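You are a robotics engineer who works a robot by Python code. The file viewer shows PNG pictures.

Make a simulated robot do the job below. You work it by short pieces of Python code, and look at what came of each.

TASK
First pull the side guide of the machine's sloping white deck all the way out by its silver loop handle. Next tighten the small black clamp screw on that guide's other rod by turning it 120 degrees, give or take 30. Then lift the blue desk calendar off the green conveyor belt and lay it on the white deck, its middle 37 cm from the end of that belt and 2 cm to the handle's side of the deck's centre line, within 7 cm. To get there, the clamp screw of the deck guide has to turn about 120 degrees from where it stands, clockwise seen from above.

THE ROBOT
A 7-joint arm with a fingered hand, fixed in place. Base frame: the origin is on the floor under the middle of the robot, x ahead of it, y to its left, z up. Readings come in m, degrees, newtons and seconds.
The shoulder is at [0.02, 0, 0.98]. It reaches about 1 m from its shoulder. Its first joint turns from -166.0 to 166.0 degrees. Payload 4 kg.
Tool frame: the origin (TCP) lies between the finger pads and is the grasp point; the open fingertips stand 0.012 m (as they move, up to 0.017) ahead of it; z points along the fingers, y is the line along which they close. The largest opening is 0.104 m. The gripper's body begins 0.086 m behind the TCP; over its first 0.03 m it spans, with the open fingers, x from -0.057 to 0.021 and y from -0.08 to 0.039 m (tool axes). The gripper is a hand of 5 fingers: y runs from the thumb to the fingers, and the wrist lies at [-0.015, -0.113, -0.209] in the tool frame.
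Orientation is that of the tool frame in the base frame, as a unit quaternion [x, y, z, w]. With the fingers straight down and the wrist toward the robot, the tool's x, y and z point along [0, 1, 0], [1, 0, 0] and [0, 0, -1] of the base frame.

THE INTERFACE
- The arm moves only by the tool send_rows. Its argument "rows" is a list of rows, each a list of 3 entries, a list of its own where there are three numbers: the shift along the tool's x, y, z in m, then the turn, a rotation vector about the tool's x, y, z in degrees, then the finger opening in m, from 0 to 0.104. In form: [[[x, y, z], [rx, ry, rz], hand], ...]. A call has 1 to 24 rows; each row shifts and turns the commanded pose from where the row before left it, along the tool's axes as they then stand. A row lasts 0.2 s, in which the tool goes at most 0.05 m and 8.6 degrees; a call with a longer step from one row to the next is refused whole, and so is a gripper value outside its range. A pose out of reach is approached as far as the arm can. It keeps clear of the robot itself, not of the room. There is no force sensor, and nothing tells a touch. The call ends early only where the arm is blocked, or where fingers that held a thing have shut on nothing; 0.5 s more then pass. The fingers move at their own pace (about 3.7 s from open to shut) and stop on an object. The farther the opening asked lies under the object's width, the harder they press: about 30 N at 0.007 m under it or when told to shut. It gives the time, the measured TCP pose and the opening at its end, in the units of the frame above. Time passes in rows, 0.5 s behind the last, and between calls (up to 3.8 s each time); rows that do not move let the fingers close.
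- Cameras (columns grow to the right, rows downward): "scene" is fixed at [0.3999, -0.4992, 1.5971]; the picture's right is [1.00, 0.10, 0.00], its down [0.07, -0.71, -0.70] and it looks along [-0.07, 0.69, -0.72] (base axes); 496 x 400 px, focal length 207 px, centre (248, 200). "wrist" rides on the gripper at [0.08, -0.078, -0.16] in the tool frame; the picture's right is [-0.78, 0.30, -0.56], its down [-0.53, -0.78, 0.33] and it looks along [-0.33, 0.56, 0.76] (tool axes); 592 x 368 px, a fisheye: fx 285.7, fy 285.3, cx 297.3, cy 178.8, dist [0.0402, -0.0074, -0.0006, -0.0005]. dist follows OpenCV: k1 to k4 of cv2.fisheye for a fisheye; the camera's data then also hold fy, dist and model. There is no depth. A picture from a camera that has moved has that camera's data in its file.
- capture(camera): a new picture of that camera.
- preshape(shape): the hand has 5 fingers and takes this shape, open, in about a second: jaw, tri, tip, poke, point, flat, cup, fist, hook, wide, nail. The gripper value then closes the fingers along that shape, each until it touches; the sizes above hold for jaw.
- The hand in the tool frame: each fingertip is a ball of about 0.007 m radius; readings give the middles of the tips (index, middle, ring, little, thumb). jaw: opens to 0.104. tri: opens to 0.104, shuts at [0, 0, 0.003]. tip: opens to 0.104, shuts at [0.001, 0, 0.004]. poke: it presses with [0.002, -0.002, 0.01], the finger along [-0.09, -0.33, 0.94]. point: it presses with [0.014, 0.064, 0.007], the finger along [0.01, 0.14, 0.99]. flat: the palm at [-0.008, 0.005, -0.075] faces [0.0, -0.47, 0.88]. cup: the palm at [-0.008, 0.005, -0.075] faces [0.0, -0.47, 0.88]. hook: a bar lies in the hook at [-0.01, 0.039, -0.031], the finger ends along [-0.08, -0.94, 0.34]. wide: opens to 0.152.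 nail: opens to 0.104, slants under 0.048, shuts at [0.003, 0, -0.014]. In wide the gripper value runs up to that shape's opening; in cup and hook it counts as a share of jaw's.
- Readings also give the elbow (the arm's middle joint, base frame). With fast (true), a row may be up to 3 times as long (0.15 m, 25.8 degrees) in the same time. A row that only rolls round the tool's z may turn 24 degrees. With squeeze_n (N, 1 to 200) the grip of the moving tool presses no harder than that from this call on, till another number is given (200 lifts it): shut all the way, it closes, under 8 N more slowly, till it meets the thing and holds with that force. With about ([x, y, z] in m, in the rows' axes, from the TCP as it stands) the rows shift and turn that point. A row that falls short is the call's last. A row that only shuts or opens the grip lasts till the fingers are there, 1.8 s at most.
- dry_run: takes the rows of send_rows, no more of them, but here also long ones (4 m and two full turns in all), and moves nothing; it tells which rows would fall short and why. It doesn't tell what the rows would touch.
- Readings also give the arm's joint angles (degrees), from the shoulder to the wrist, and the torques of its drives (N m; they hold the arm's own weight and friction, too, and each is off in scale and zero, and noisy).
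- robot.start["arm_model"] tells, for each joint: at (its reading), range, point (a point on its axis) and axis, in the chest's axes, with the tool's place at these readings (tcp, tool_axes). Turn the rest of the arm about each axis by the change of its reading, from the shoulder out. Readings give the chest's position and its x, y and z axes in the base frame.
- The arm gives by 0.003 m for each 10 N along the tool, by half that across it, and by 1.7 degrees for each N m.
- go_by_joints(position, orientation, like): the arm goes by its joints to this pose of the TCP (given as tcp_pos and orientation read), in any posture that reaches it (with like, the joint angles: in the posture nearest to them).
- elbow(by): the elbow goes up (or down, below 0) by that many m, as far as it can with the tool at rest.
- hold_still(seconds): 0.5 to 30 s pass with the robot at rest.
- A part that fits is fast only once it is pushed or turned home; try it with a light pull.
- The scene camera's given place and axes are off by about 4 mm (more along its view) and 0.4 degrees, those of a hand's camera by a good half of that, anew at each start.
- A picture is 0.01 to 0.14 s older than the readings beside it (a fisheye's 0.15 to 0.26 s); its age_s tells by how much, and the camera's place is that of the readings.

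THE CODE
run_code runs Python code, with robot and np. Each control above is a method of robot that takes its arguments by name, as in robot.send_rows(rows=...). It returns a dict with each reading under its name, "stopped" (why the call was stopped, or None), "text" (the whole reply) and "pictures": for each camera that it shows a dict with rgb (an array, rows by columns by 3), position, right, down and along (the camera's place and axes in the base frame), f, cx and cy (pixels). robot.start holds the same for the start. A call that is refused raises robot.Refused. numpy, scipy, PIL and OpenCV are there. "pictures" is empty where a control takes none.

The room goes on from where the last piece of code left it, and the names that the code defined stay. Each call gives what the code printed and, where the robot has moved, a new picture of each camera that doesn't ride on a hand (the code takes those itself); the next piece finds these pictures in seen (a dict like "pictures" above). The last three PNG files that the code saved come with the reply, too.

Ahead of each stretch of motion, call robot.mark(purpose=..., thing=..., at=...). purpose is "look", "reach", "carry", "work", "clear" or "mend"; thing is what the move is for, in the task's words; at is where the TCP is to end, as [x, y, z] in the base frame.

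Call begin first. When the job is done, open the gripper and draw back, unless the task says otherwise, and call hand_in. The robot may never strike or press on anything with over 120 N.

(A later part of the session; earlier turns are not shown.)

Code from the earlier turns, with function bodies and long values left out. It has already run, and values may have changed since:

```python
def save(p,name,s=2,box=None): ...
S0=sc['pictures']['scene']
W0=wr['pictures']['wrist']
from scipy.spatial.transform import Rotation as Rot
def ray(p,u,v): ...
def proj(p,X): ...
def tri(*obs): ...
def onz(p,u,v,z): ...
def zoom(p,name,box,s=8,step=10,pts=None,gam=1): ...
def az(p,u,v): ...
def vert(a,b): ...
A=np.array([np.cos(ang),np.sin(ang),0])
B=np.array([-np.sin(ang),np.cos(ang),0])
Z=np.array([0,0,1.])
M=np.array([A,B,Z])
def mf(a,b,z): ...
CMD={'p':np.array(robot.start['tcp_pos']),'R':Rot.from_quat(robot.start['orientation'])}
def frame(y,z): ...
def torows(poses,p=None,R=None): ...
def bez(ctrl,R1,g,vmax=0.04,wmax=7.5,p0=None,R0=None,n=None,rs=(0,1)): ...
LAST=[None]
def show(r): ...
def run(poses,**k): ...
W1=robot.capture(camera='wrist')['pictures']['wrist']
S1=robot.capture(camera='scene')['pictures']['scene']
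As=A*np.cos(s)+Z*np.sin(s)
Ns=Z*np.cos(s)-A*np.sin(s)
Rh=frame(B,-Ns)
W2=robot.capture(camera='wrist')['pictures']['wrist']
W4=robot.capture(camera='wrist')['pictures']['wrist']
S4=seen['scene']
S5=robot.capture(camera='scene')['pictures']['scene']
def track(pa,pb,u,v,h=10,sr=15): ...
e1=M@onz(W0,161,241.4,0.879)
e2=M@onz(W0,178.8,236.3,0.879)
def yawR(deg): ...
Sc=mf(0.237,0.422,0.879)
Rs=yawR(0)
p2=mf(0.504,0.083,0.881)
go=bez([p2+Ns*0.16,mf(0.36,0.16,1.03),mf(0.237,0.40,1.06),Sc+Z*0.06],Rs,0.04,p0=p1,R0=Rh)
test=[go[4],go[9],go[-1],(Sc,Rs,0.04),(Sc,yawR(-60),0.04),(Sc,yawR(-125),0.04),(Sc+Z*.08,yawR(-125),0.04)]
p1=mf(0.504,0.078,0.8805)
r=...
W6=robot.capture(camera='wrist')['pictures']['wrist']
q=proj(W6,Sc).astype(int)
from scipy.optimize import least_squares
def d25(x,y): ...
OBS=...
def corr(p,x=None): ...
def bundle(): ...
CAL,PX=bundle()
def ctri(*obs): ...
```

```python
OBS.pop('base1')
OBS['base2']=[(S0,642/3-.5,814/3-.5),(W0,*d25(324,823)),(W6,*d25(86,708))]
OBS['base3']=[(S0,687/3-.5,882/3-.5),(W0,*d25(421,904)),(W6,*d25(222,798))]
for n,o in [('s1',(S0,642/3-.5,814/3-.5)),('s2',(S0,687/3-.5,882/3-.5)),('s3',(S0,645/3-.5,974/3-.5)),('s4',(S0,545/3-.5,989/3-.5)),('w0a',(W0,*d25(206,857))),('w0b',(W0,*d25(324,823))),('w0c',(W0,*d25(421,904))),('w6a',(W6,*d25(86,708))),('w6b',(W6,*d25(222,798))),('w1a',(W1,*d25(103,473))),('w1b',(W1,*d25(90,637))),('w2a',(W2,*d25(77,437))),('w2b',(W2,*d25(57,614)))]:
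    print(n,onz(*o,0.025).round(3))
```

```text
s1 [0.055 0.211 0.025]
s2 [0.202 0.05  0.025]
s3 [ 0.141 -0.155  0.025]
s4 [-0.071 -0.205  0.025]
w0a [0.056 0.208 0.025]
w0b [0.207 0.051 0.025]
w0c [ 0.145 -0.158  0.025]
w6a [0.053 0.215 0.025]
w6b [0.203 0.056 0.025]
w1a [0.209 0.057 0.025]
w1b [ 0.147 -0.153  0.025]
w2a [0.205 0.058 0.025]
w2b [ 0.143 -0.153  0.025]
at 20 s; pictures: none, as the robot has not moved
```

```python
OBS['base1']=[(S0,642/3-.5,814/3-.5),(W0,*d25(206,857)),(W6,*d25(86,708))]
OBS['base2']=[(S0,687/3-.5,882/3-.5),(W0,*d25(324,823)),(W6,*d25(222,798)),(W1,*d25(103,473)),(W2,*d25(77,437)),(W4,*d25(113,400))]
OBS['base3']=[(S0,645/3-.5,974/3-.5),(W0,*d25(421,904)),(W1,*d25(90,637)),(W2,*d25(57,614)),(W4,*d25(89,572))]
CAL,PX=bundle()
for n in PX: print(n,(M@PX[n]).round(4),[float(np.linalg.norm(proj(corr(p),PX[n])-[u,v]).round(1)) for p,u,v in OBS[n]])
print('screw',ctri((S0,275.7,212.7),(W0,169.9,238.7),(W6,263.5,242.3)),ctri((W0,169.9,238.7),(W6,263.5,242.3)),M@tri((W0,169.9,238.7),(W6,263.5,242.3))[0])
Sc=M.T@ctri((S0,275.7,212.7),(W0,169.9,238.7),(W6,263.5,242.3))[0]
def boxpts(c,ex,ey,ez): return np.array([c+i*ex+j*ey+k*ez for i in(-1,1) for j in(-1,1) for k in(-1,1)])
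zoom(corr(W6),'a.png',(225,210,300,280),13,pts=np.r_[boxpts(Sc,As*.015,B*.0035,Ns*.006),[Sc-Ns*.019,Sc-Ns*.03]],gam=.6)
```

```text
rms 0.30881432772403317 [-0.004  -0.0002 -0.0023  0.0004 -0.0023 -0.004  -0.0002  0.0005 -0.0047
  0.004  -0.0023 -0.0031]
hA [0.4475 0.1443 0.8742] [0.2, 0.1, 0.0]
hB [0.5756 0.1447 0.8878] [0.3, 0.2]
inner [0.4455 0.2487 0.8769] [0.0, 0.0]
T [0.5183 0.2525 0.8822] [0.2, 0.1]
dot1 [0.0528 0.7474 0.7874] [0.5, 0.3, 0.4]
dot2 [0.2091 0.7509 0.8039] [0.3, 0.2, 0.2]
hole [0.4099 0.9035 0.8324] [0.4, 0.3]
bolt [0.2985 0.365  0.8295] [0.7, 0.4, 0.2, 0.2]
boltb [0.3432 0.3661 0.8347] [0.2, 0.5, 0.1, 0.3]
boltc [0.3734 0.3665 0.8386] [0.1, 0.5, 0.3, 0.2]
bolt2 [0.1724 0.3633 0.8154] [0.0, 0.4, 0.2]
bolt3 [0.1421 0.3631 0.8115] [0.3, 0.5, 0.3]
base2 [0.1021 0.1817 0.0284] [0.3, 0.4, 1.0, 0.4, 0.7, 0.8]
base3 [ 0.2093 -0.0083  0.0268] [0.4, 0.2, 0.1, 1.1, 0.7]
thin [0.1616 0.5496 0.8357] [0.4, 0.2]
thin2 [0.1641 0.443  0.8357] [0.7, 0.3]
rail [0.0174 0.5109 0.9006] [0.7, 0.1, 0.1]
shelf [0.1207 0.235  0.0975] [0.1, 0.3, 1.3, 0.3, 0.6]
base1 [-0.1141  0.1852  0.0371] [0.3, 0.5, 0.5]
screw (array([0.2324, 0.423 , 0.8783]), [0.0002, 0.0005, 0.0005]) (array([0.2323, 0.4231, 0.8785]), [0.0005, 0.0005]) [0.23539528 0.42244525 0.8851    ]
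at 20 s; pictures: a.png
```

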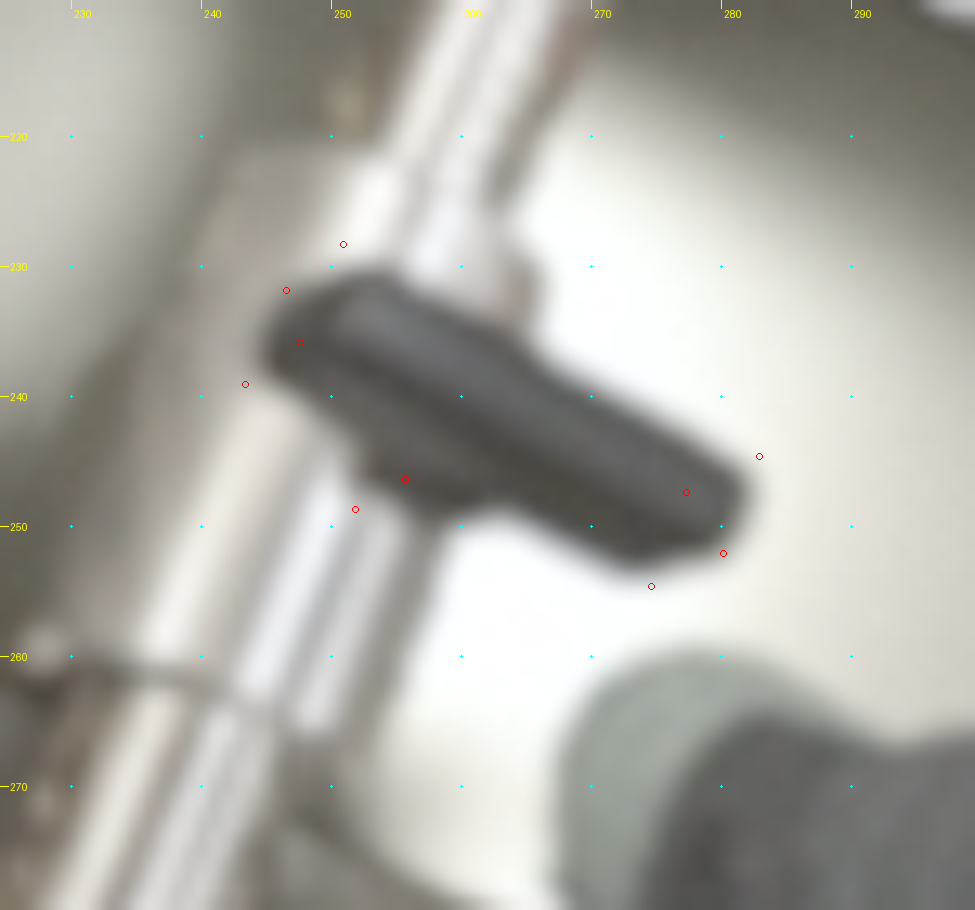

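```python
def plane(p,a,b):
    p=corr(p);o,d1=ray(p,*a);_,d2=ray(p,*b);n=np.cross(d1,d2);n/=np.linalg.norm(n);return n,n@o
zoom(W6,'a.png',(180,170,300,368),6,gam=.8)
pl=[plane(W0,(150,176),(194.3,322)),plane(W6,(269,192),(201,366)),plane(S0,(240.3,240.8),(284,212.5))]
for b in (0.28,0.423,0.48):
    X=np.linalg.lstsq(np.array([n for n,_ in pl]+[B]),np.array([d for _,d in pl]+[b]),rcond=None);print((M@X[0]).round(4),np.sqrt(X[1]))
r=LAST[0];Rm=Rot.from_quat(r['orientation']);tips=np.array(r['tcp_pos'])+Rm.apply(r['fingertips'])
zoom(corr(W6),'b.png',(250,170,360,300),8,pts=tips)
zoom(corr(W6),'c.png',(225,210,300,280),13,pts=np.r_[boxpts(Sc,A*.015,B*.003,Z*.006),[Sc-Z*.016+.005*(A*np.cos(t)+B*np.sin(t)) for t in np.arange(0,6.28,.5)]],gam=.6)
```

```text
[0.2344 0.28   0.8456] [0.00187384]
[0.2337 0.423  0.8397] [0.00082768]
[0.2334 0.48   0.8374] [0.00041067]
at 20 s; pictures: a.png, b.png, c.png
```

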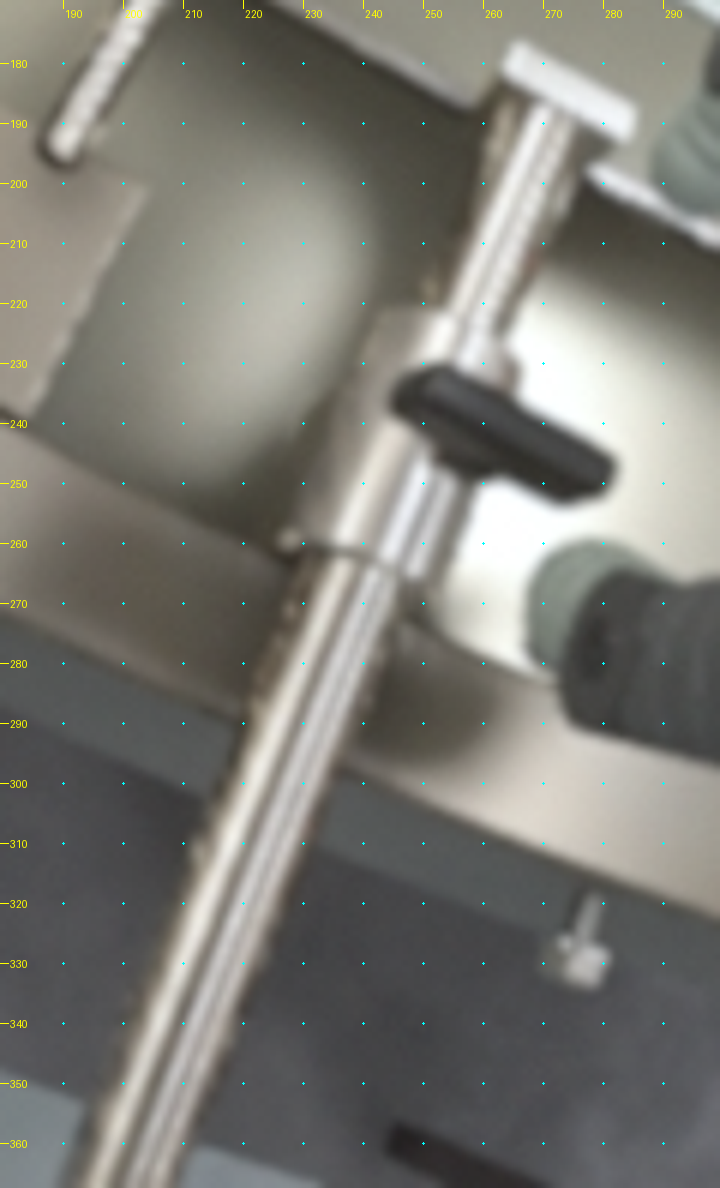

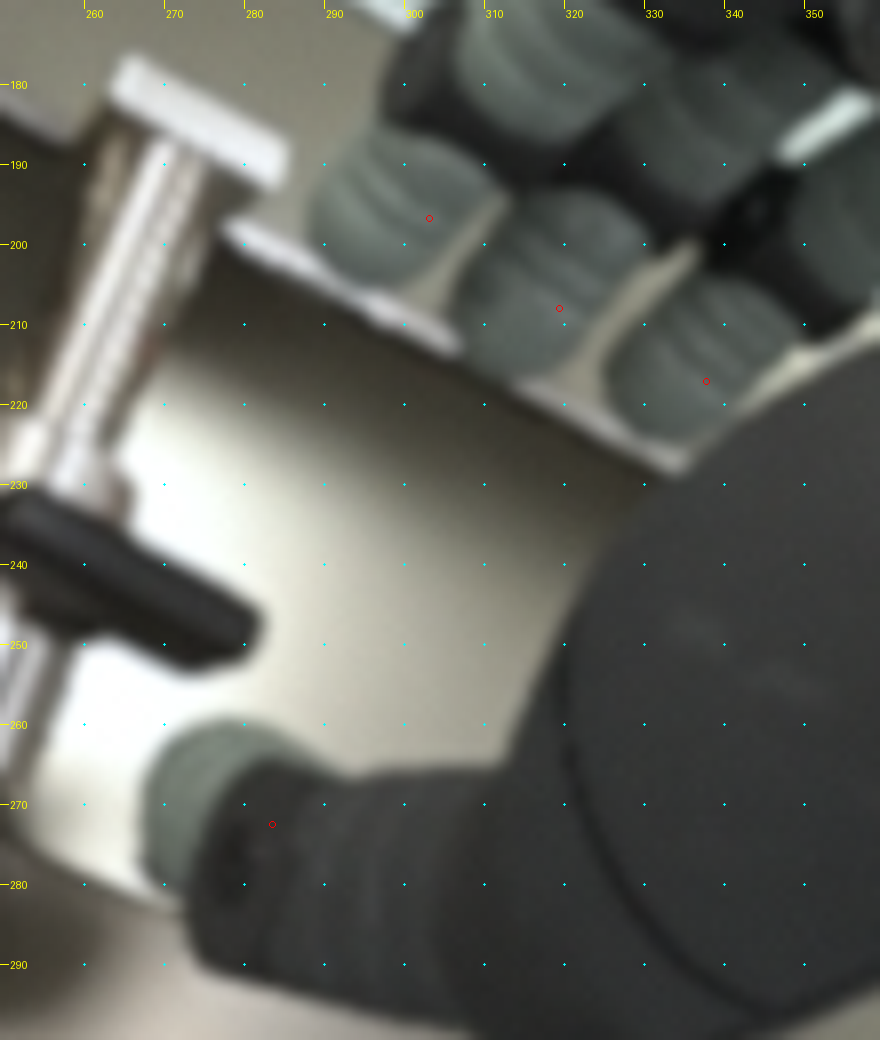

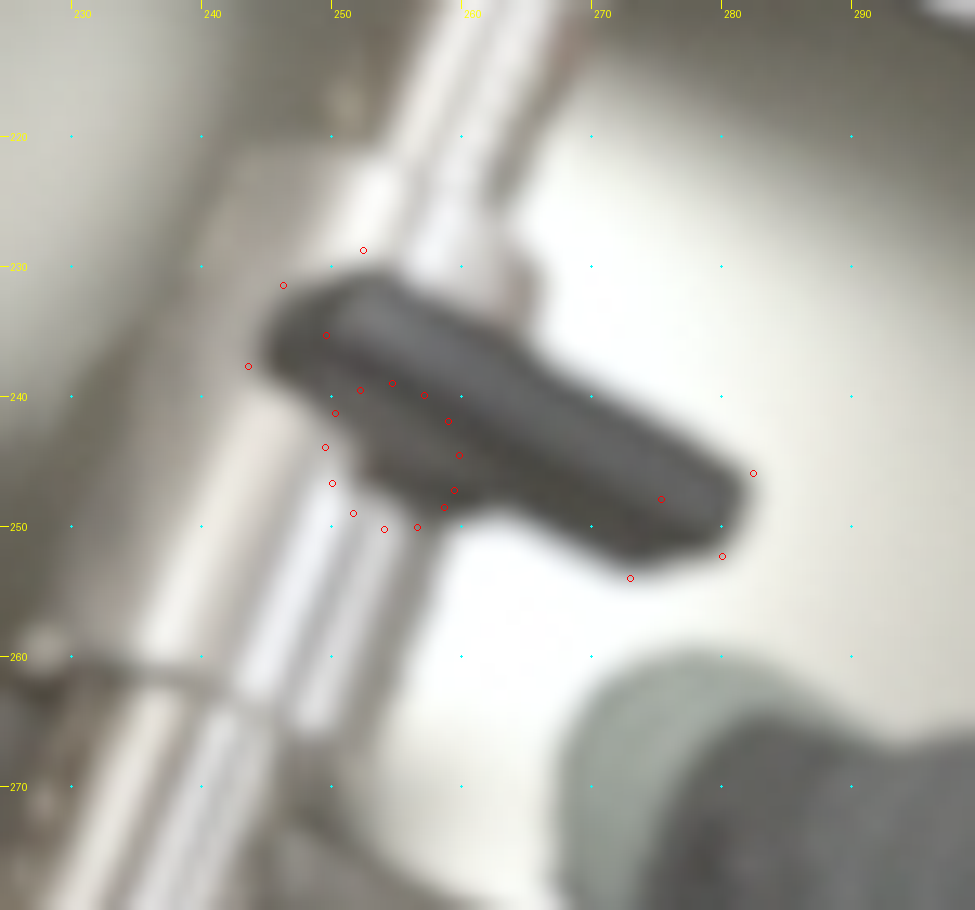

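```python
FIX=[(W6,tips[0],(298,195.5)),(W6,tips[1],(315.7,207)),(W6,tips[2],(334.7,216)),(W6,tips[4],(278.5,271))]
def bundle():
    names=list(OBS);X0=np.concatenate([tri(*OBS[n])[0] for n in names])
    sig=np.array([.002]*3+[.004]*3+[.004,.004,.007]+[.007]*3)
    def f(x):
        res=list(x[:12]/sig);cache={}
        for i,n in enumerate(names):
            for p,u,v in OBS[n]:
                if id(p) not in cache: cache[id(p)]=corr(p,x)
                res+=list((proj(cache[id(p)],x[12+3*i:15+3*i])-[u,v])/0.7)
        for p,X,uv in FIX: res+=list((proj(corr(p,x),X)-uv)/1.5)
        return np.array(res)
    o=least_squares(f,np.r_[np.zeros(12),X0],x_scale=0.003)
    print('rms',np.sqrt(np.mean(o.fun[12:]**2))*.7,o.x[:12].round(4))
    return o.x[:12],{n:o.x[12+3*i:15+3*i] for i,n in enumerate(names)}
CAL,PX=bundle()
c=ctri((S0,275.7,212.7),(W0,169.9,238.7),(W6,263.5,242.3));print(c);Sc=M.T@c[0]
for n in ('hA','hB','dot1','dot2','hole','rail'): print(n,(M@PX[n]).round(4))
print(M@onz(corr(W6),248,234.3,Sc[2]-.001),M@onz(corr(W6),278.5,250,Sc[2]+.001))
```

```text
rms 0.33020102358932335 [-0.0013  0.0007 -0.0035  0.0028 -0.0022 -0.003   0.      0.0008 -0.0059
  0.0052 -0.0014 -0.0034]
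(array([0.2338, 0.4224, 0.8815]), [0.0001, 0.0005, 0.0005])
hA [0.449  0.1441 0.877 ]
hB [0.5764 0.1446 0.8907]
dot1 [0.0546 0.7463 0.7914]
dot2 [0.2107 0.7501 0.8075]
hole [0.4116 0.9035 0.8355]
rail [0.0196 0.5101 0.9038]
[0.2197155  0.42224132 0.8805    ] [0.24908241 0.42260151 0.8825    ]
at 20 s; pictures: none, as the robot has not moved
```

```python
s4=np.radians(4.5);Nax=Z*np.cos(s4)-A*np.sin(s4)
Rs=frame(B-0.01*A,-Nax);Sg=Sc+Nax*0.0012+Rs.apply([0.002,0,0])
robot.mark(purpose='reach',thing='black clamp screw',at=Sg.tolist())
r=run(bez([Sg],Rs,0.03,vmax=0.016)+[(Sg,Rs,0.0)],squeeze_n=25);print(r['fingertips'])
W7=robot.capture(camera='wrist')['pictures']['wrist']
zoom(corr(W7),'a.png',(230,170,350,290),8,pts=boxpts(Sc,As*.015,B*.003,Ns*.006),gam=.6)
```

```text
t 22.5 stop None abz [0.232  0.4214 0.8816] err [ 0.0003 -0.001  -0.0009] rerr [-0.1 -0.  -0.4] gap 0.0026 tq [-0.44, -13.02, 0.74, -6.74, 0.45, -0.12, -0.1]
[[0.0074, 0.0084, 0.004], [-0.0112, 0.0093, 0.0038], [-0.028, 0.0016, 0.0], [-0.0432, 0.0041, -0.0121], [0.0013, -0.0092, 0.0024]]
at 23 s; pictures: scene, a.png
```

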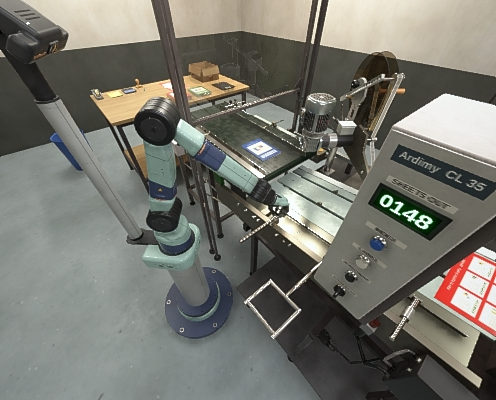

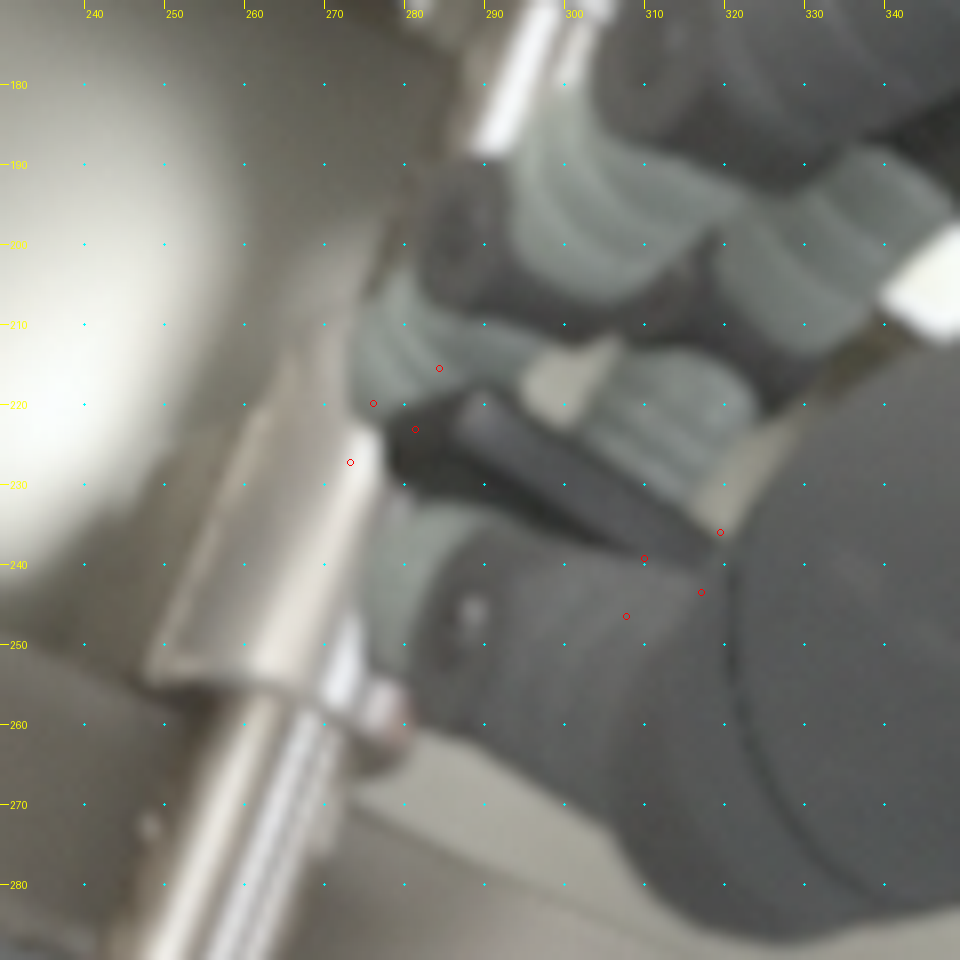

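```python
def turnpose(deg,g=0.0):
    Q=Rot.from_rotvec(-Nax*np.radians(deg));return (Sc+Q.apply(Sg-Sc),Q*Rs,g)
N=18;w=np.minimum(1,np.minimum(np.arange(N)+1,N-np.arange(N))/2.5);degs=np.cumsum(w)/w.sum()*122
robot.mark(purpose='work',thing='black clamp screw',at=turnpose(122)[0].tolist())
r=run([turnpose(d) for d in degs]);print(r['fingertips'],r['joint angles'],r['elbow'])
W8=robot.capture(camera='wrist')['pictures']['wrist']
Q=Rot.from_rotvec(-Ns*np.radians(120))
zoom(corr(W8),'a.png',(230,170,350,290),8,pts=boxpts(Sc,Q.apply(As)*.015,Q.apply(B)*.003,Ns*.006),gam=.6)
zoom(W8,'b.png',(0,0,592,368),2.5,step=50)
```

```text
t 25.7 stop stopped in row 14: the arm was blocked; the commanded pose is now the measured one abz [0.2321 0.4264 0.8821] err [-0.0026  0.0023 -0.0007] rerr [-2.6 -0.3 43.2] gap 0.002 tq [0.91, -7.68, -6.42, -5.15, -0.07, -0.68, 0.08]
t: 25.7
tcp_pos: [0.4668, 0.1333, 0.8821]
orientation: [0.881, 0.472, 0.018, 0.036]
finger_gap: 0.002
shape: jaw
fingertips: [[0.0061, 0.0073, 0.0043], [-0.0124, 0.0113, 0.0039], [-0.028, 0.0016, 0.0], [-0.0432, 0.0041, -0.0121], [-0.0005, -0.0088, 0.0017]]
joint angles: [-91.3, 49.5, -82.4, 117.0, 29.7, 29.6, 35.6]
joint torques: [0.91, -7.68, -6.42, -5.15, -0.07, -0.68, 0.08]
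elbow: [0.0139, 0.2884, 1.2261]
joints allow a turn about the tool's z of: [160.0, -40.0]
chest position: [-0.0008, -0.0004, 0.9805]
chest axes: [[1.0, 0.0, 0.0002], [0.0, 1.0, 0.0006], [-0.0002, -0.0006, 1.0]]
stopped in row 14: the arm was blocked; the commanded pose is now the measured one
[[0.0061, 0.0073, 0.0043], [-0.0124, 0.0113, 0.0039], [-0.028, 0.0016, 0.0], [-0.0432, 0.0041, -0.0121], [-0.0005, -0.0088, 0.0017]] [-91.3, 49.5, -82.4, 117.0, 29.7, 29.6, 35.6] [0.0139, 0.2884, 1.2261]
at 26 s; pictures: scene, a.png, b.png
```

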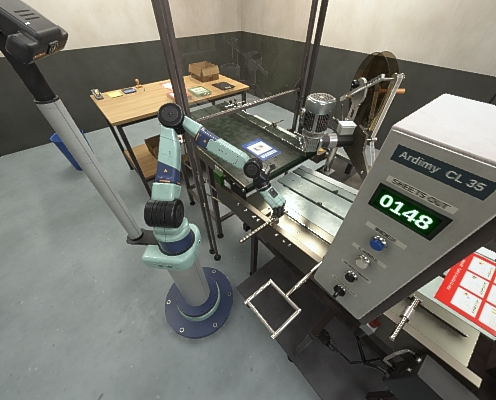

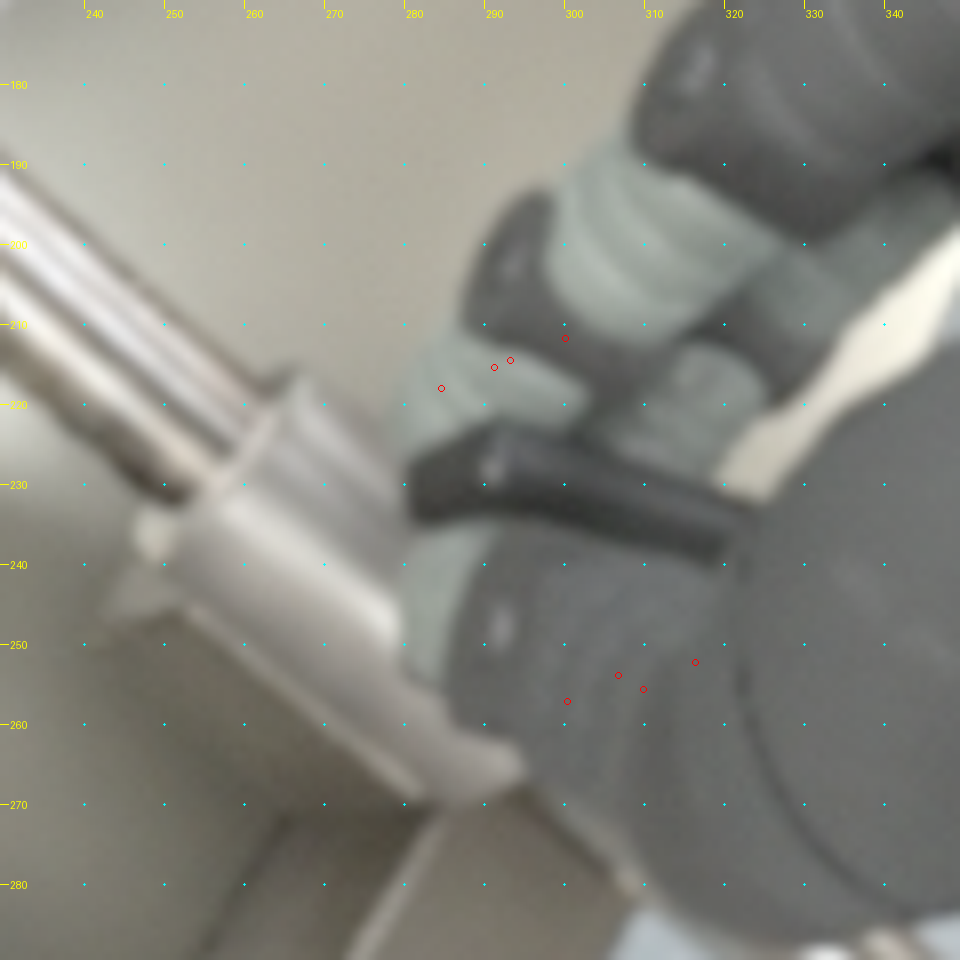

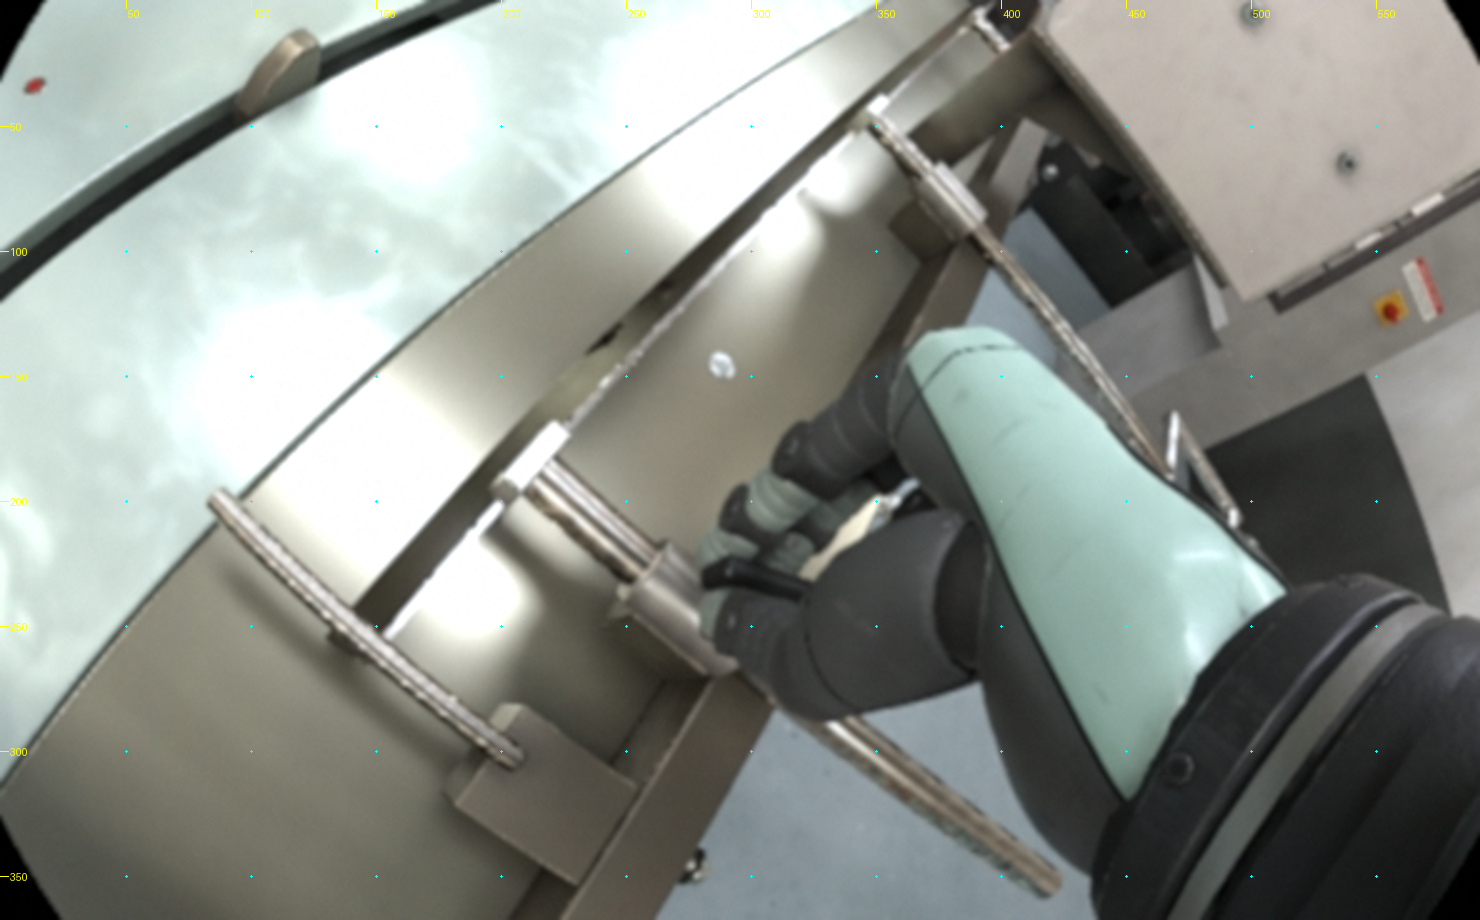

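```python
CMD['p']=np.array(r['tcp_pos']);CMD['R']=Rot.from_quat(r['orientation'])
S8=seen['scene']
zoom(S8,'a.png',(130,0,350,280),5)
zoom(S5,'b.png',(130,0,350,200),6)
for o in [(S0,212,251.5),(S0,217,257),(W0,*d25(90,820)),(W0,*d25(131,812)),(W6,*d25(66,605)),(W6,*d25(28,568))]:
    X=onz(corr(o[0]),*o[1:],0.012);print(X.round(3),(M@X).round(3))
```

```text
[-0.001  0.394  0.012] [-0.281  0.276  0.012]
[0.053 0.347 0.012] [-0.21   0.281  0.012]
[-0.002  0.413  0.012] [-0.296  0.288  0.012]
[0.051 0.355 0.012] [-0.218  0.285  0.012]
[0.049 0.354 0.012] [-0.219  0.283  0.012]
[-0.001  0.416  0.012] [-0.297  0.291  0.012]
at 26 s; pictures: a.png, b.png
```

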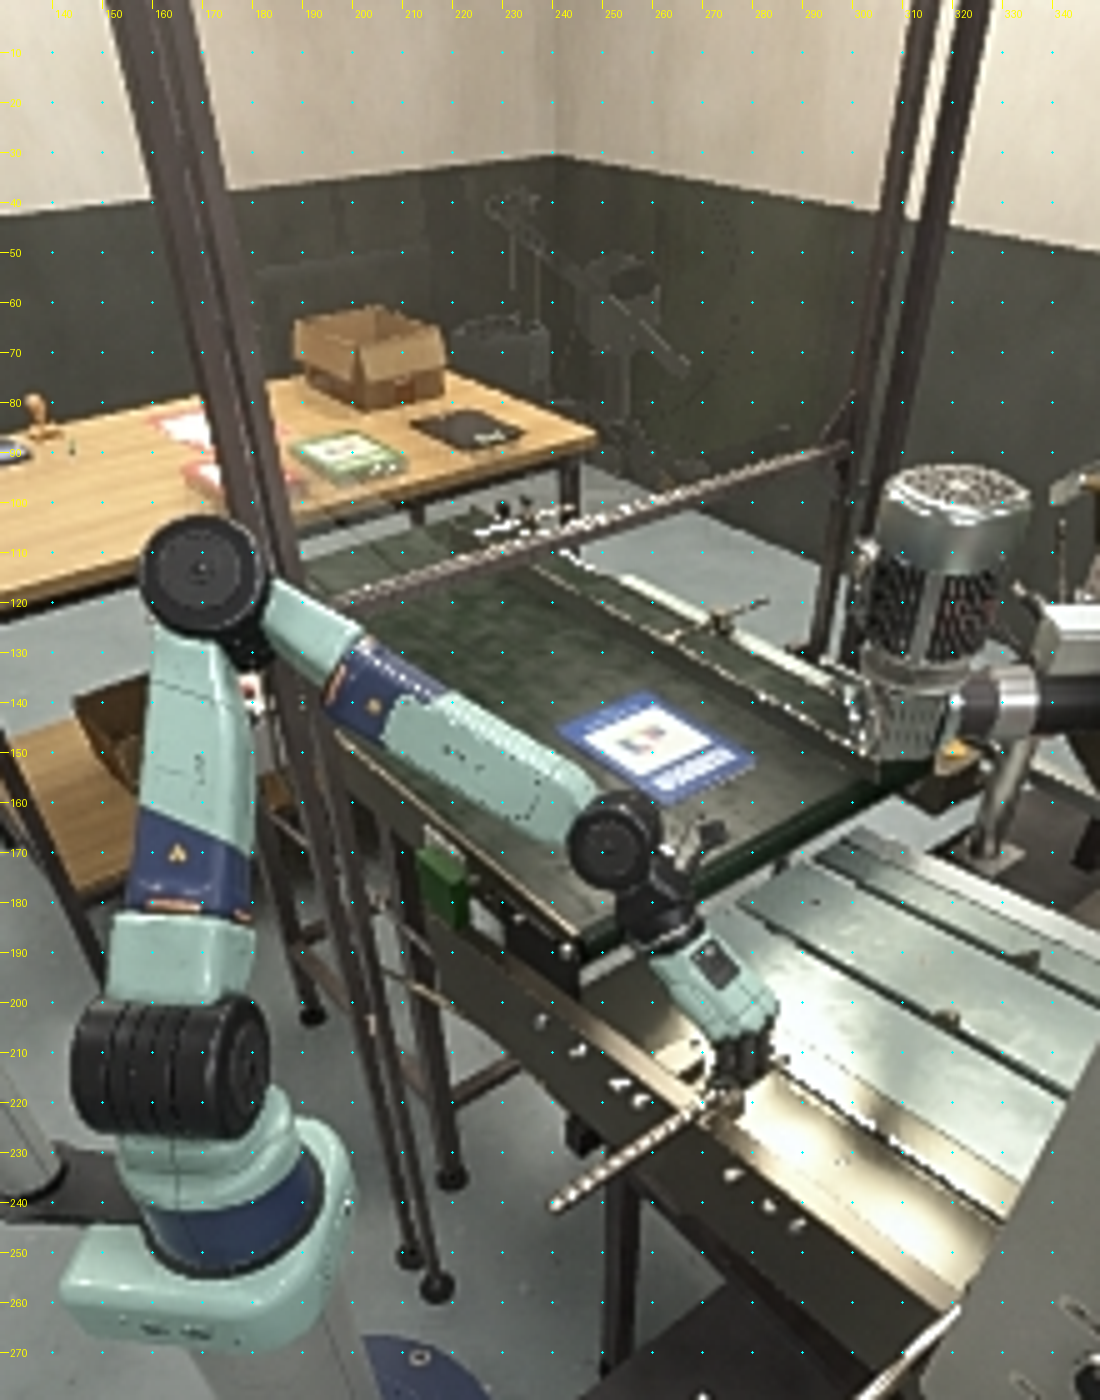

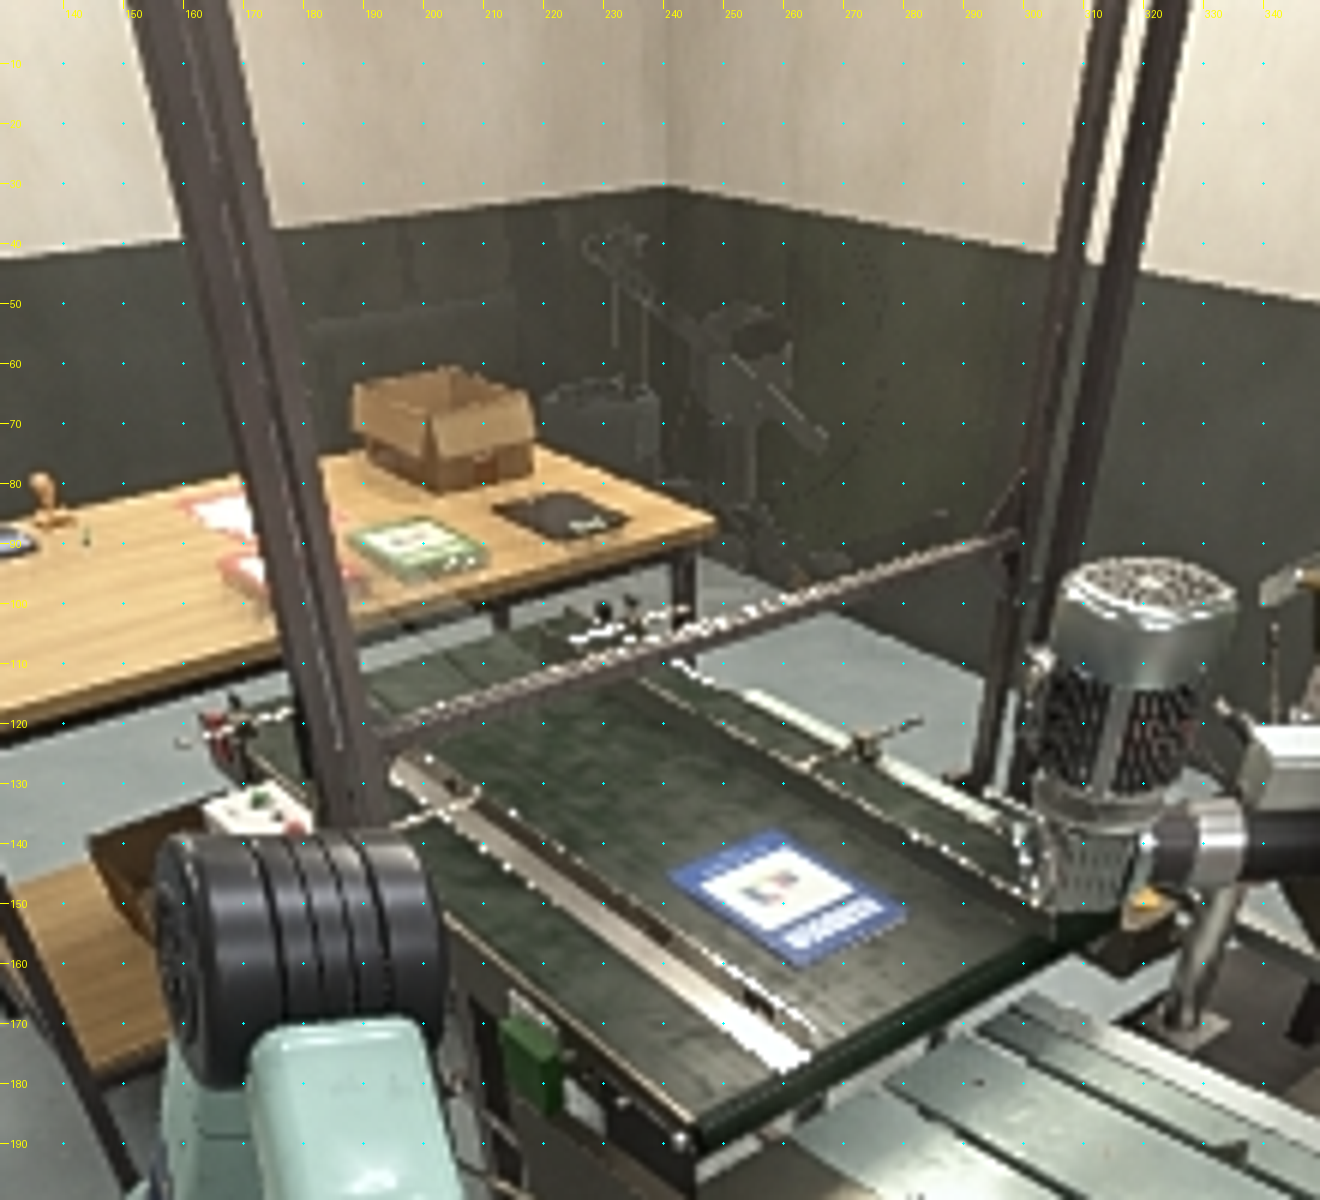

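```python
am=robot.start['arm_model'];AT=np.array(am['at']);PT=np.array(am['point']);AX=np.array(am['axis']);AX/=np.linalg.norm(AX,axis=1)[:,None];RG=np.array(am['range']);CH=np.array([-0.0003,0,0.9805])
T0=Rot.from_quat(robot.start['orientation']).as_matrix()
def fk(q):
    R=np.eye(3);t=np.zeros(3);pts=[];axs=[]
    for i in range(7):
        pts.append(R@PT[i]+t+CH);axs.append(R@AX[i])
        Q=Rot.from_rotvec(AX[i]*np.radians(q[i]-AT[i])).as_matrix();t=t+R@(PT[i]-Q@PT[i]);R=R@Q
    return R@np.array(am['tcp'])+t+CH,Rot.from_matrix(R@T0),np.array(pts),np.array(axs)
q8=np.array(r['joint angles']);p,R,pts,_=fk(q8);print(p,R.as_quat(),pts.round(3))
def ik(p,R,q0,ey=None):
    def f(q):
        pp,RR,pts,_=fk(q);res=list((pp-p)*1000)+list((RR*R.inv()).as_rotvec(degrees=True)*3)+list((q-q0)*0.003)
        if ey is not None: res.append((pts[3][1]-ey)*100)
        return res
    o=least_squares(f,np.clip(q0,RG[:,0]+.1,RG[:,1]-.1),bounds=(RG[:,0],RG[:,1]));return o.x,np.linalg.norm(o.fun[:6])
np.set_printoptions(suppress=True,linewidth=160)
for d in (0,40,79,100,120,140):
    q=q8.copy();print('turn',d)
    for ey in (0.29,0.22,0.15,0.08,0.0,-0.08,-0.15):
        q,e=ik(*turnpose(d)[:2],q,ey);print('  ',q.round(0),fk(q)[2][3].round(3),round(e,2))
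```

```text
[0.46689472 0.1339504  0.88180378] [0.88040796 0.47248295 0.01689237 0.03682856] [[0.02  0.    0.79 ]
 [0.02  0.    0.98 ]
 [0.018 0.087 1.055]
 [0.013 0.289 1.227]
 [0.121 0.259 1.181]
 [0.351 0.194 1.081]
 [0.39  0.168 1.029]]
turn 0
   [ -73.   53.  -89.  119.   96.   70. -101.] [0.11  0.29  1.209] 0.0
   [ -70.   38.  -78.  119.   88.   55. -102.] [0.098 0.22  1.28 ] 0.0
   [ -63.   26.  -65.  119.   79.   43. -100.] [0.096 0.15  1.321] 0.0
   [-45.  17. -42. 119.  69.  32. -95.] [0.099 0.08  1.344] 0.0
   [ -0.  13.   9. 119.  49.  21. -81.] [0.108 0.    1.35 ] 0.0
   [ 38.  20.  52. 119.   8.  15. -45.] [ 0.123 -0.08   1.337] 0.0
   [ 51.  31.  71. 119. -38.  18.  -5.] [ 0.143 -0.15   1.307] 0.0
turn 40
   [-87.  50. -89. 124.  87.  37. -56.] [0.033 0.29  1.226] 0.0
   [-85.  36. -80. 124.  76.  23. -52.] [0.037 0.22  1.29 ] 0.0
   [-78.  24. -67. 124.  52.  12. -33.] [0.051 0.15  1.328] 0.0
   [-58.  14. -42. 124. -22.   8.  35.] [0.069 0.08  1.349] 0.0
   [ -0.  12.  22. 124. -69.  18.  76.] [0.098 0.    1.352] 0.0
   [ 35.  21.  63. 124. -83.  31.  84.] [ 0.133 -0.08   1.334] 0.0
   [ 45.  34.  79. 124. -91.  44.  85.] [ 0.171 -0.15   1.295] 0.0
turn 79
   [-91.  50. -83. 117.  30.  31.  35.] [0.014 0.29  1.226] 0.0
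   [-86.  35. -70. 117.  -6.  27.  65.] [0.035 0.22  1.29 ] 0.0
   [-73.  24. -51. 117. -35.  32.  90.] [0.064 0.15  1.327] 0.0
   [-45.  17. -17. 117. -54.  41. 104.] [0.1   0.08  1.343] 0.0
   [ -0.  20.  35. 117. -69.  53. 113.] [0.148 0.    1.338] 0.0
   [ 23.  32.  66. 117. -81.  68. 118.] [ 0.206 -0.08   1.302] 0.0
   [ 31.  50.  83. 117. -93.  87. 119.] [ 0.271 -0.15   1.223] 0.0
turn 100
   [-88.  50. -77. 110.  12.  43.  70.] [0.032 0.29  1.226] 0.0
   [-80.  36. -61. 110. -14.  44.  91.] [0.059 0.22  1.288] 0.0
   [-64.  26. -39. 110. -34.  49. 107.] [0.093 0.15  1.322] 0.0
   [-35.  22.  -3. 110. -50.  57. 119.] [0.134 0.08  1.334] 0.0
   [ -0.  26.  39. 110. -64.  70. 128.] [0.188 0.    1.321] 0.0
   [ 19.  40.  68. 110. -78.  86. 133.] [ 0.253 -0.08   1.269] 0.0
   [ 25.  68.  92. 110. -98. 115. 134.] [ 0.34 -0.15  1.12] 0.0
turn 120
   [-82.  50. -72. 103.   7.  58.  90.] [0.061 0.29  1.223] 0.0
   [-72.  37. -54. 103. -13.  59. 107.] [0.089 0.22  1.282] 0.0
   [-55.  29. -29. 103. -30.  63. 121.] [0.126 0.15  1.313] 0.0
   [-28.  26.   5. 103. -44.  71. 131.] [0.167 0.08  1.321] 0.0
   [ -0.  32.  42. 103. -59.  83. 141.] [0.223 0.    1.302] 0.0
   [ 16.  48.  70. 103. -74. 100. 148.] [ 0.291 -0.08   1.234] 0.0
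   [ 21.  63.  85. 103. -85. 115. 151.] [ 0.337 -0.12   1.153] 0.59
turn 140
   [-75.  52. -69.  95.   9.  72. 105.] [0.095 0.29  1.214] 0.0
   [-65.  40. -48.  95.  -9.  72. 120.] [0.122 0.22  1.273] 0.0
   [-48.  32. -23.  95. -24.  75. 133.] [0.157 0.15  1.302] 0.0
   [-24.  31.   8.  95. -37.  82. 143.] [0.197 0.08  1.307] 0.0
   [ -0.  37.  42.  95. -52.  92. 154.] [0.25  0.    1.283] 0.0
   [ 15.  54.  71.  95. -68. 109. 164.] [ 0.317 -0.08   1.204] 0.0
   [ 17.  60.  78.  96. -73. 115. 166.] [ 0.334 -0.098  1.17 ] 1.08
at 26 s; pictures: none, as the robot has not moved
```

```python
robot.mark(purpose='mend',thing='black clamp screw',at=CMD['p'].tolist())
r=robot.elbow(by=0.11);show(r);print(r['elbow'],r['joint angles'],r['fingertips'])
POST=np.array([0.05,0.353])
def eld(r): return np.linalg.norm(np.array(r['elbow'][:2])-POST)
if not r['stopped'] and eld(r)>0.17:
    robot.mark(purpose='work',thing='black clamp screw',at=turnpose(130)[0].tolist())
    r=run([turnpose(d) for d in (83,89,95,101,105)]);print(r['elbow'],r['joint angles'],r['fingertips'])
    if not r['stopped'] and eld(r)>0.16 and r['fingertips'][1][1]-r['fingertips'][0][1]<0.007:
        r=run([turnpose(d) for d in (109,115,121,126,130)]);print(r['elbow'],r['joint angles'],r['fingertips'])
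W9=robot.capture(camera='wrist')['pictures']['wrist']
Q=Rot.from_rotvec(-Ns*np.radians(120))
zoom(corr(W9),'a.png',(230,170,350,290),8,pts=boxpts(Sc,Q.apply(As)*.015,Q.apply(B)*.003,Ns*.006),gam=.6)
zoom(W9,'b.png',(0,0,592,368),2.5,step=50)
```

```text
t 27.6 stop None abz [0.2325 0.4262 0.8819] err [ 0.0004 -0.0002 -0.0002] rerr [-0.3 -0.2 -0. ] gap 0.002 tq [-1.42, -12.41, -0.76, -7.06, -0.23, -0.36, 0.12]
[0.0723, 0.1358, 1.3319] [-69.1, 22.4, -45.2, 117.0, -40.8, 32.9, 94.6] [[0.0061, 0.0073, 0.0043], [-0.0116, 0.011, 0.0042], [-0.028, 0.0016, 0.0], [-0.0432, 0.0041, -0.0121], [-0.0005, -0.0088, 0.0017]]
t 29.1 stop None abz [0.2345 0.4263 0.8815] err [ 0.0003  0.0019 -0.0012] rerr [-0.1 -0.2 -0. ] gap 0.0021 tq [-0.39, -14.65, -2.99, -5.62, -0.46, 1.2, -0.03]
[0.0903, 0.1737, 1.3101] [-68.1, 29.7, -44.6, 107.8, -27.6, 50.9, 106.1] [[0.0061, 0.0073, 0.0043], [-0.0116, 0.011, 0.0042], [-0.028, 0.0016, 0.0], [-0.0432, 0.0041, -0.0121], [0.0002, -0.0094, 0.0024]]
t 30.5 stop None abz [0.2364 0.4259 0.882 ] err [ 0.0015  0.002  -0.0008] rerr [-0.  -0.1  0.4] gap 0.0023 tq [-1.41, -16.87, -2.74, -5.1, 0.07, 1.76, -0.04]
[0.1163, 0.2051, 1.2874] [-64.9, 36.2, -45.0, 98.9, -15.9, 66.0, 117.0] [[0.0057, 0.0056, 0.0036], [-0.0116, 0.011, 0.0042], [-0.028, 0.0016, 0.0], [-0.0432, 0.0041, -0.0121], [0.0002, -0.0094, 0.0024]]
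at 30 s; pictures: scene, a.png, b.png
```

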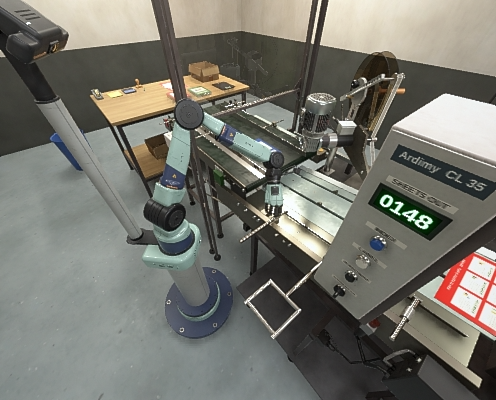

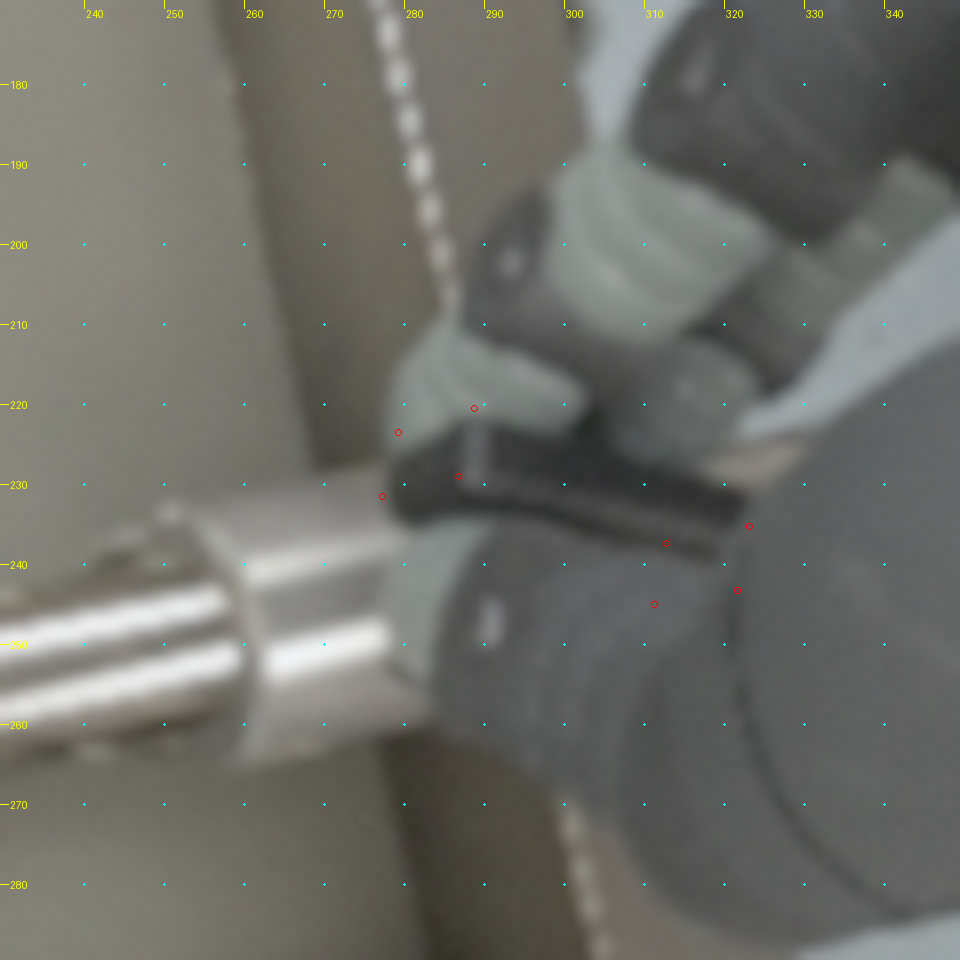

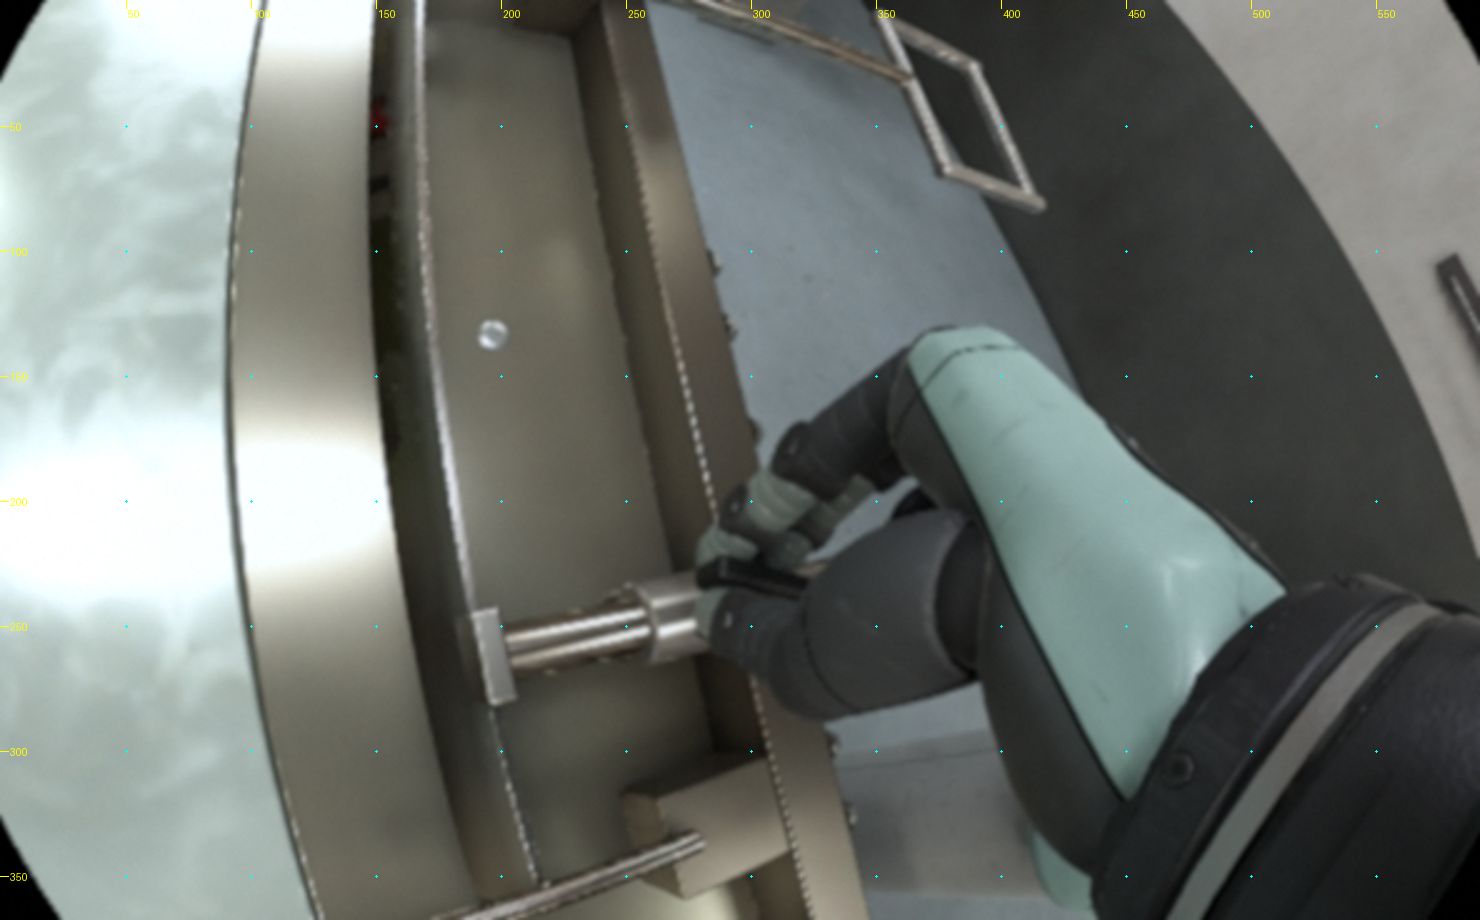

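```python
cS=corr(S0)
def onpl(p,u,v,n,d):
    o,dd=ray(p,u,v);return o+dd*(d-n@o)/(n@dd)
for a in (-0.22,-0.295):
    print('a',a)
    for nm,u,v in [('barL',192,124),('barR',298,89),('postR1',313,5),('postR1',294,125),('postR2',324,5),('postR2',303,110),('postL',156,5),('postL',165,5)]:
        print('  ',nm,(M@onpl(cS,u,v,A,a)).round(3))
# average the scene pictures that show the calendar
av=np.mean([p['rgb'].astype(float) for p in (S1,S4,S5)],axis=0);Sav=dict(cS);Sav['rgb']=av.astype(np.uint8)
zoom(Sav,'a.png',(235,130,290,168),22,step=5)
for z in (0.90,0.91):
    print([ (M@onz(cS,u,v,z)).round(3).tolist() for u,v in [(240.5,145.3),(258.3,137.3),(280.7,150.7),(263,160)]])
zoom(Sav,'b.png',(155,70,245,110),14,step=5)
print('motor',[(M@onpl(cS,u,v,B,1.05)).round(3).tolist() for u,v in [(304,140),(321,95),(335,98)]])
```

```text
a -0.22
   barL [-0.22   0.299  1.173]
   barR [-0.22   1.007  1.181]
   postR1 [-0.22   1.018  1.547]
   postR1 [-0.22   1.026  0.95 ]
   postR2 [-0.22   1.104  1.545]
   postR2 [-0.22   1.094  1.034]
   postL [-0.22   0.259  1.565]
   postL [-0.22   0.288  1.565]
a -0.295
   barL [-0.295  0.33   1.135]
   barR [-0.295  1.101  1.144]
   postR1 [-0.295  1.113  1.542]
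   postR1 [-0.295  1.121  0.893]
   postR2 [-0.295  1.206  1.54 ]
   postR2 [-0.295  1.196  0.984]
   postL [-0.295  0.288  1.562]
   postL [-0.295  0.319  1.561]
[[-0.307, 0.632, 0.9], [-0.313, 0.787, 0.9], [-0.102, 0.788, 0.9], [-0.096, 0.636, 0.9]]
[[-0.293, 0.622, 0.91], [-0.299, 0.775, 0.91], [-0.091, 0.775, 0.91], [-0.085, 0.626, 0.91]]
motor [[-0.131, 1.05, 0.868], [-0.082, 1.05, 1.174], [0.009, 1.05, 1.183]]
at 30 s; pictures: a.png, b.png
```

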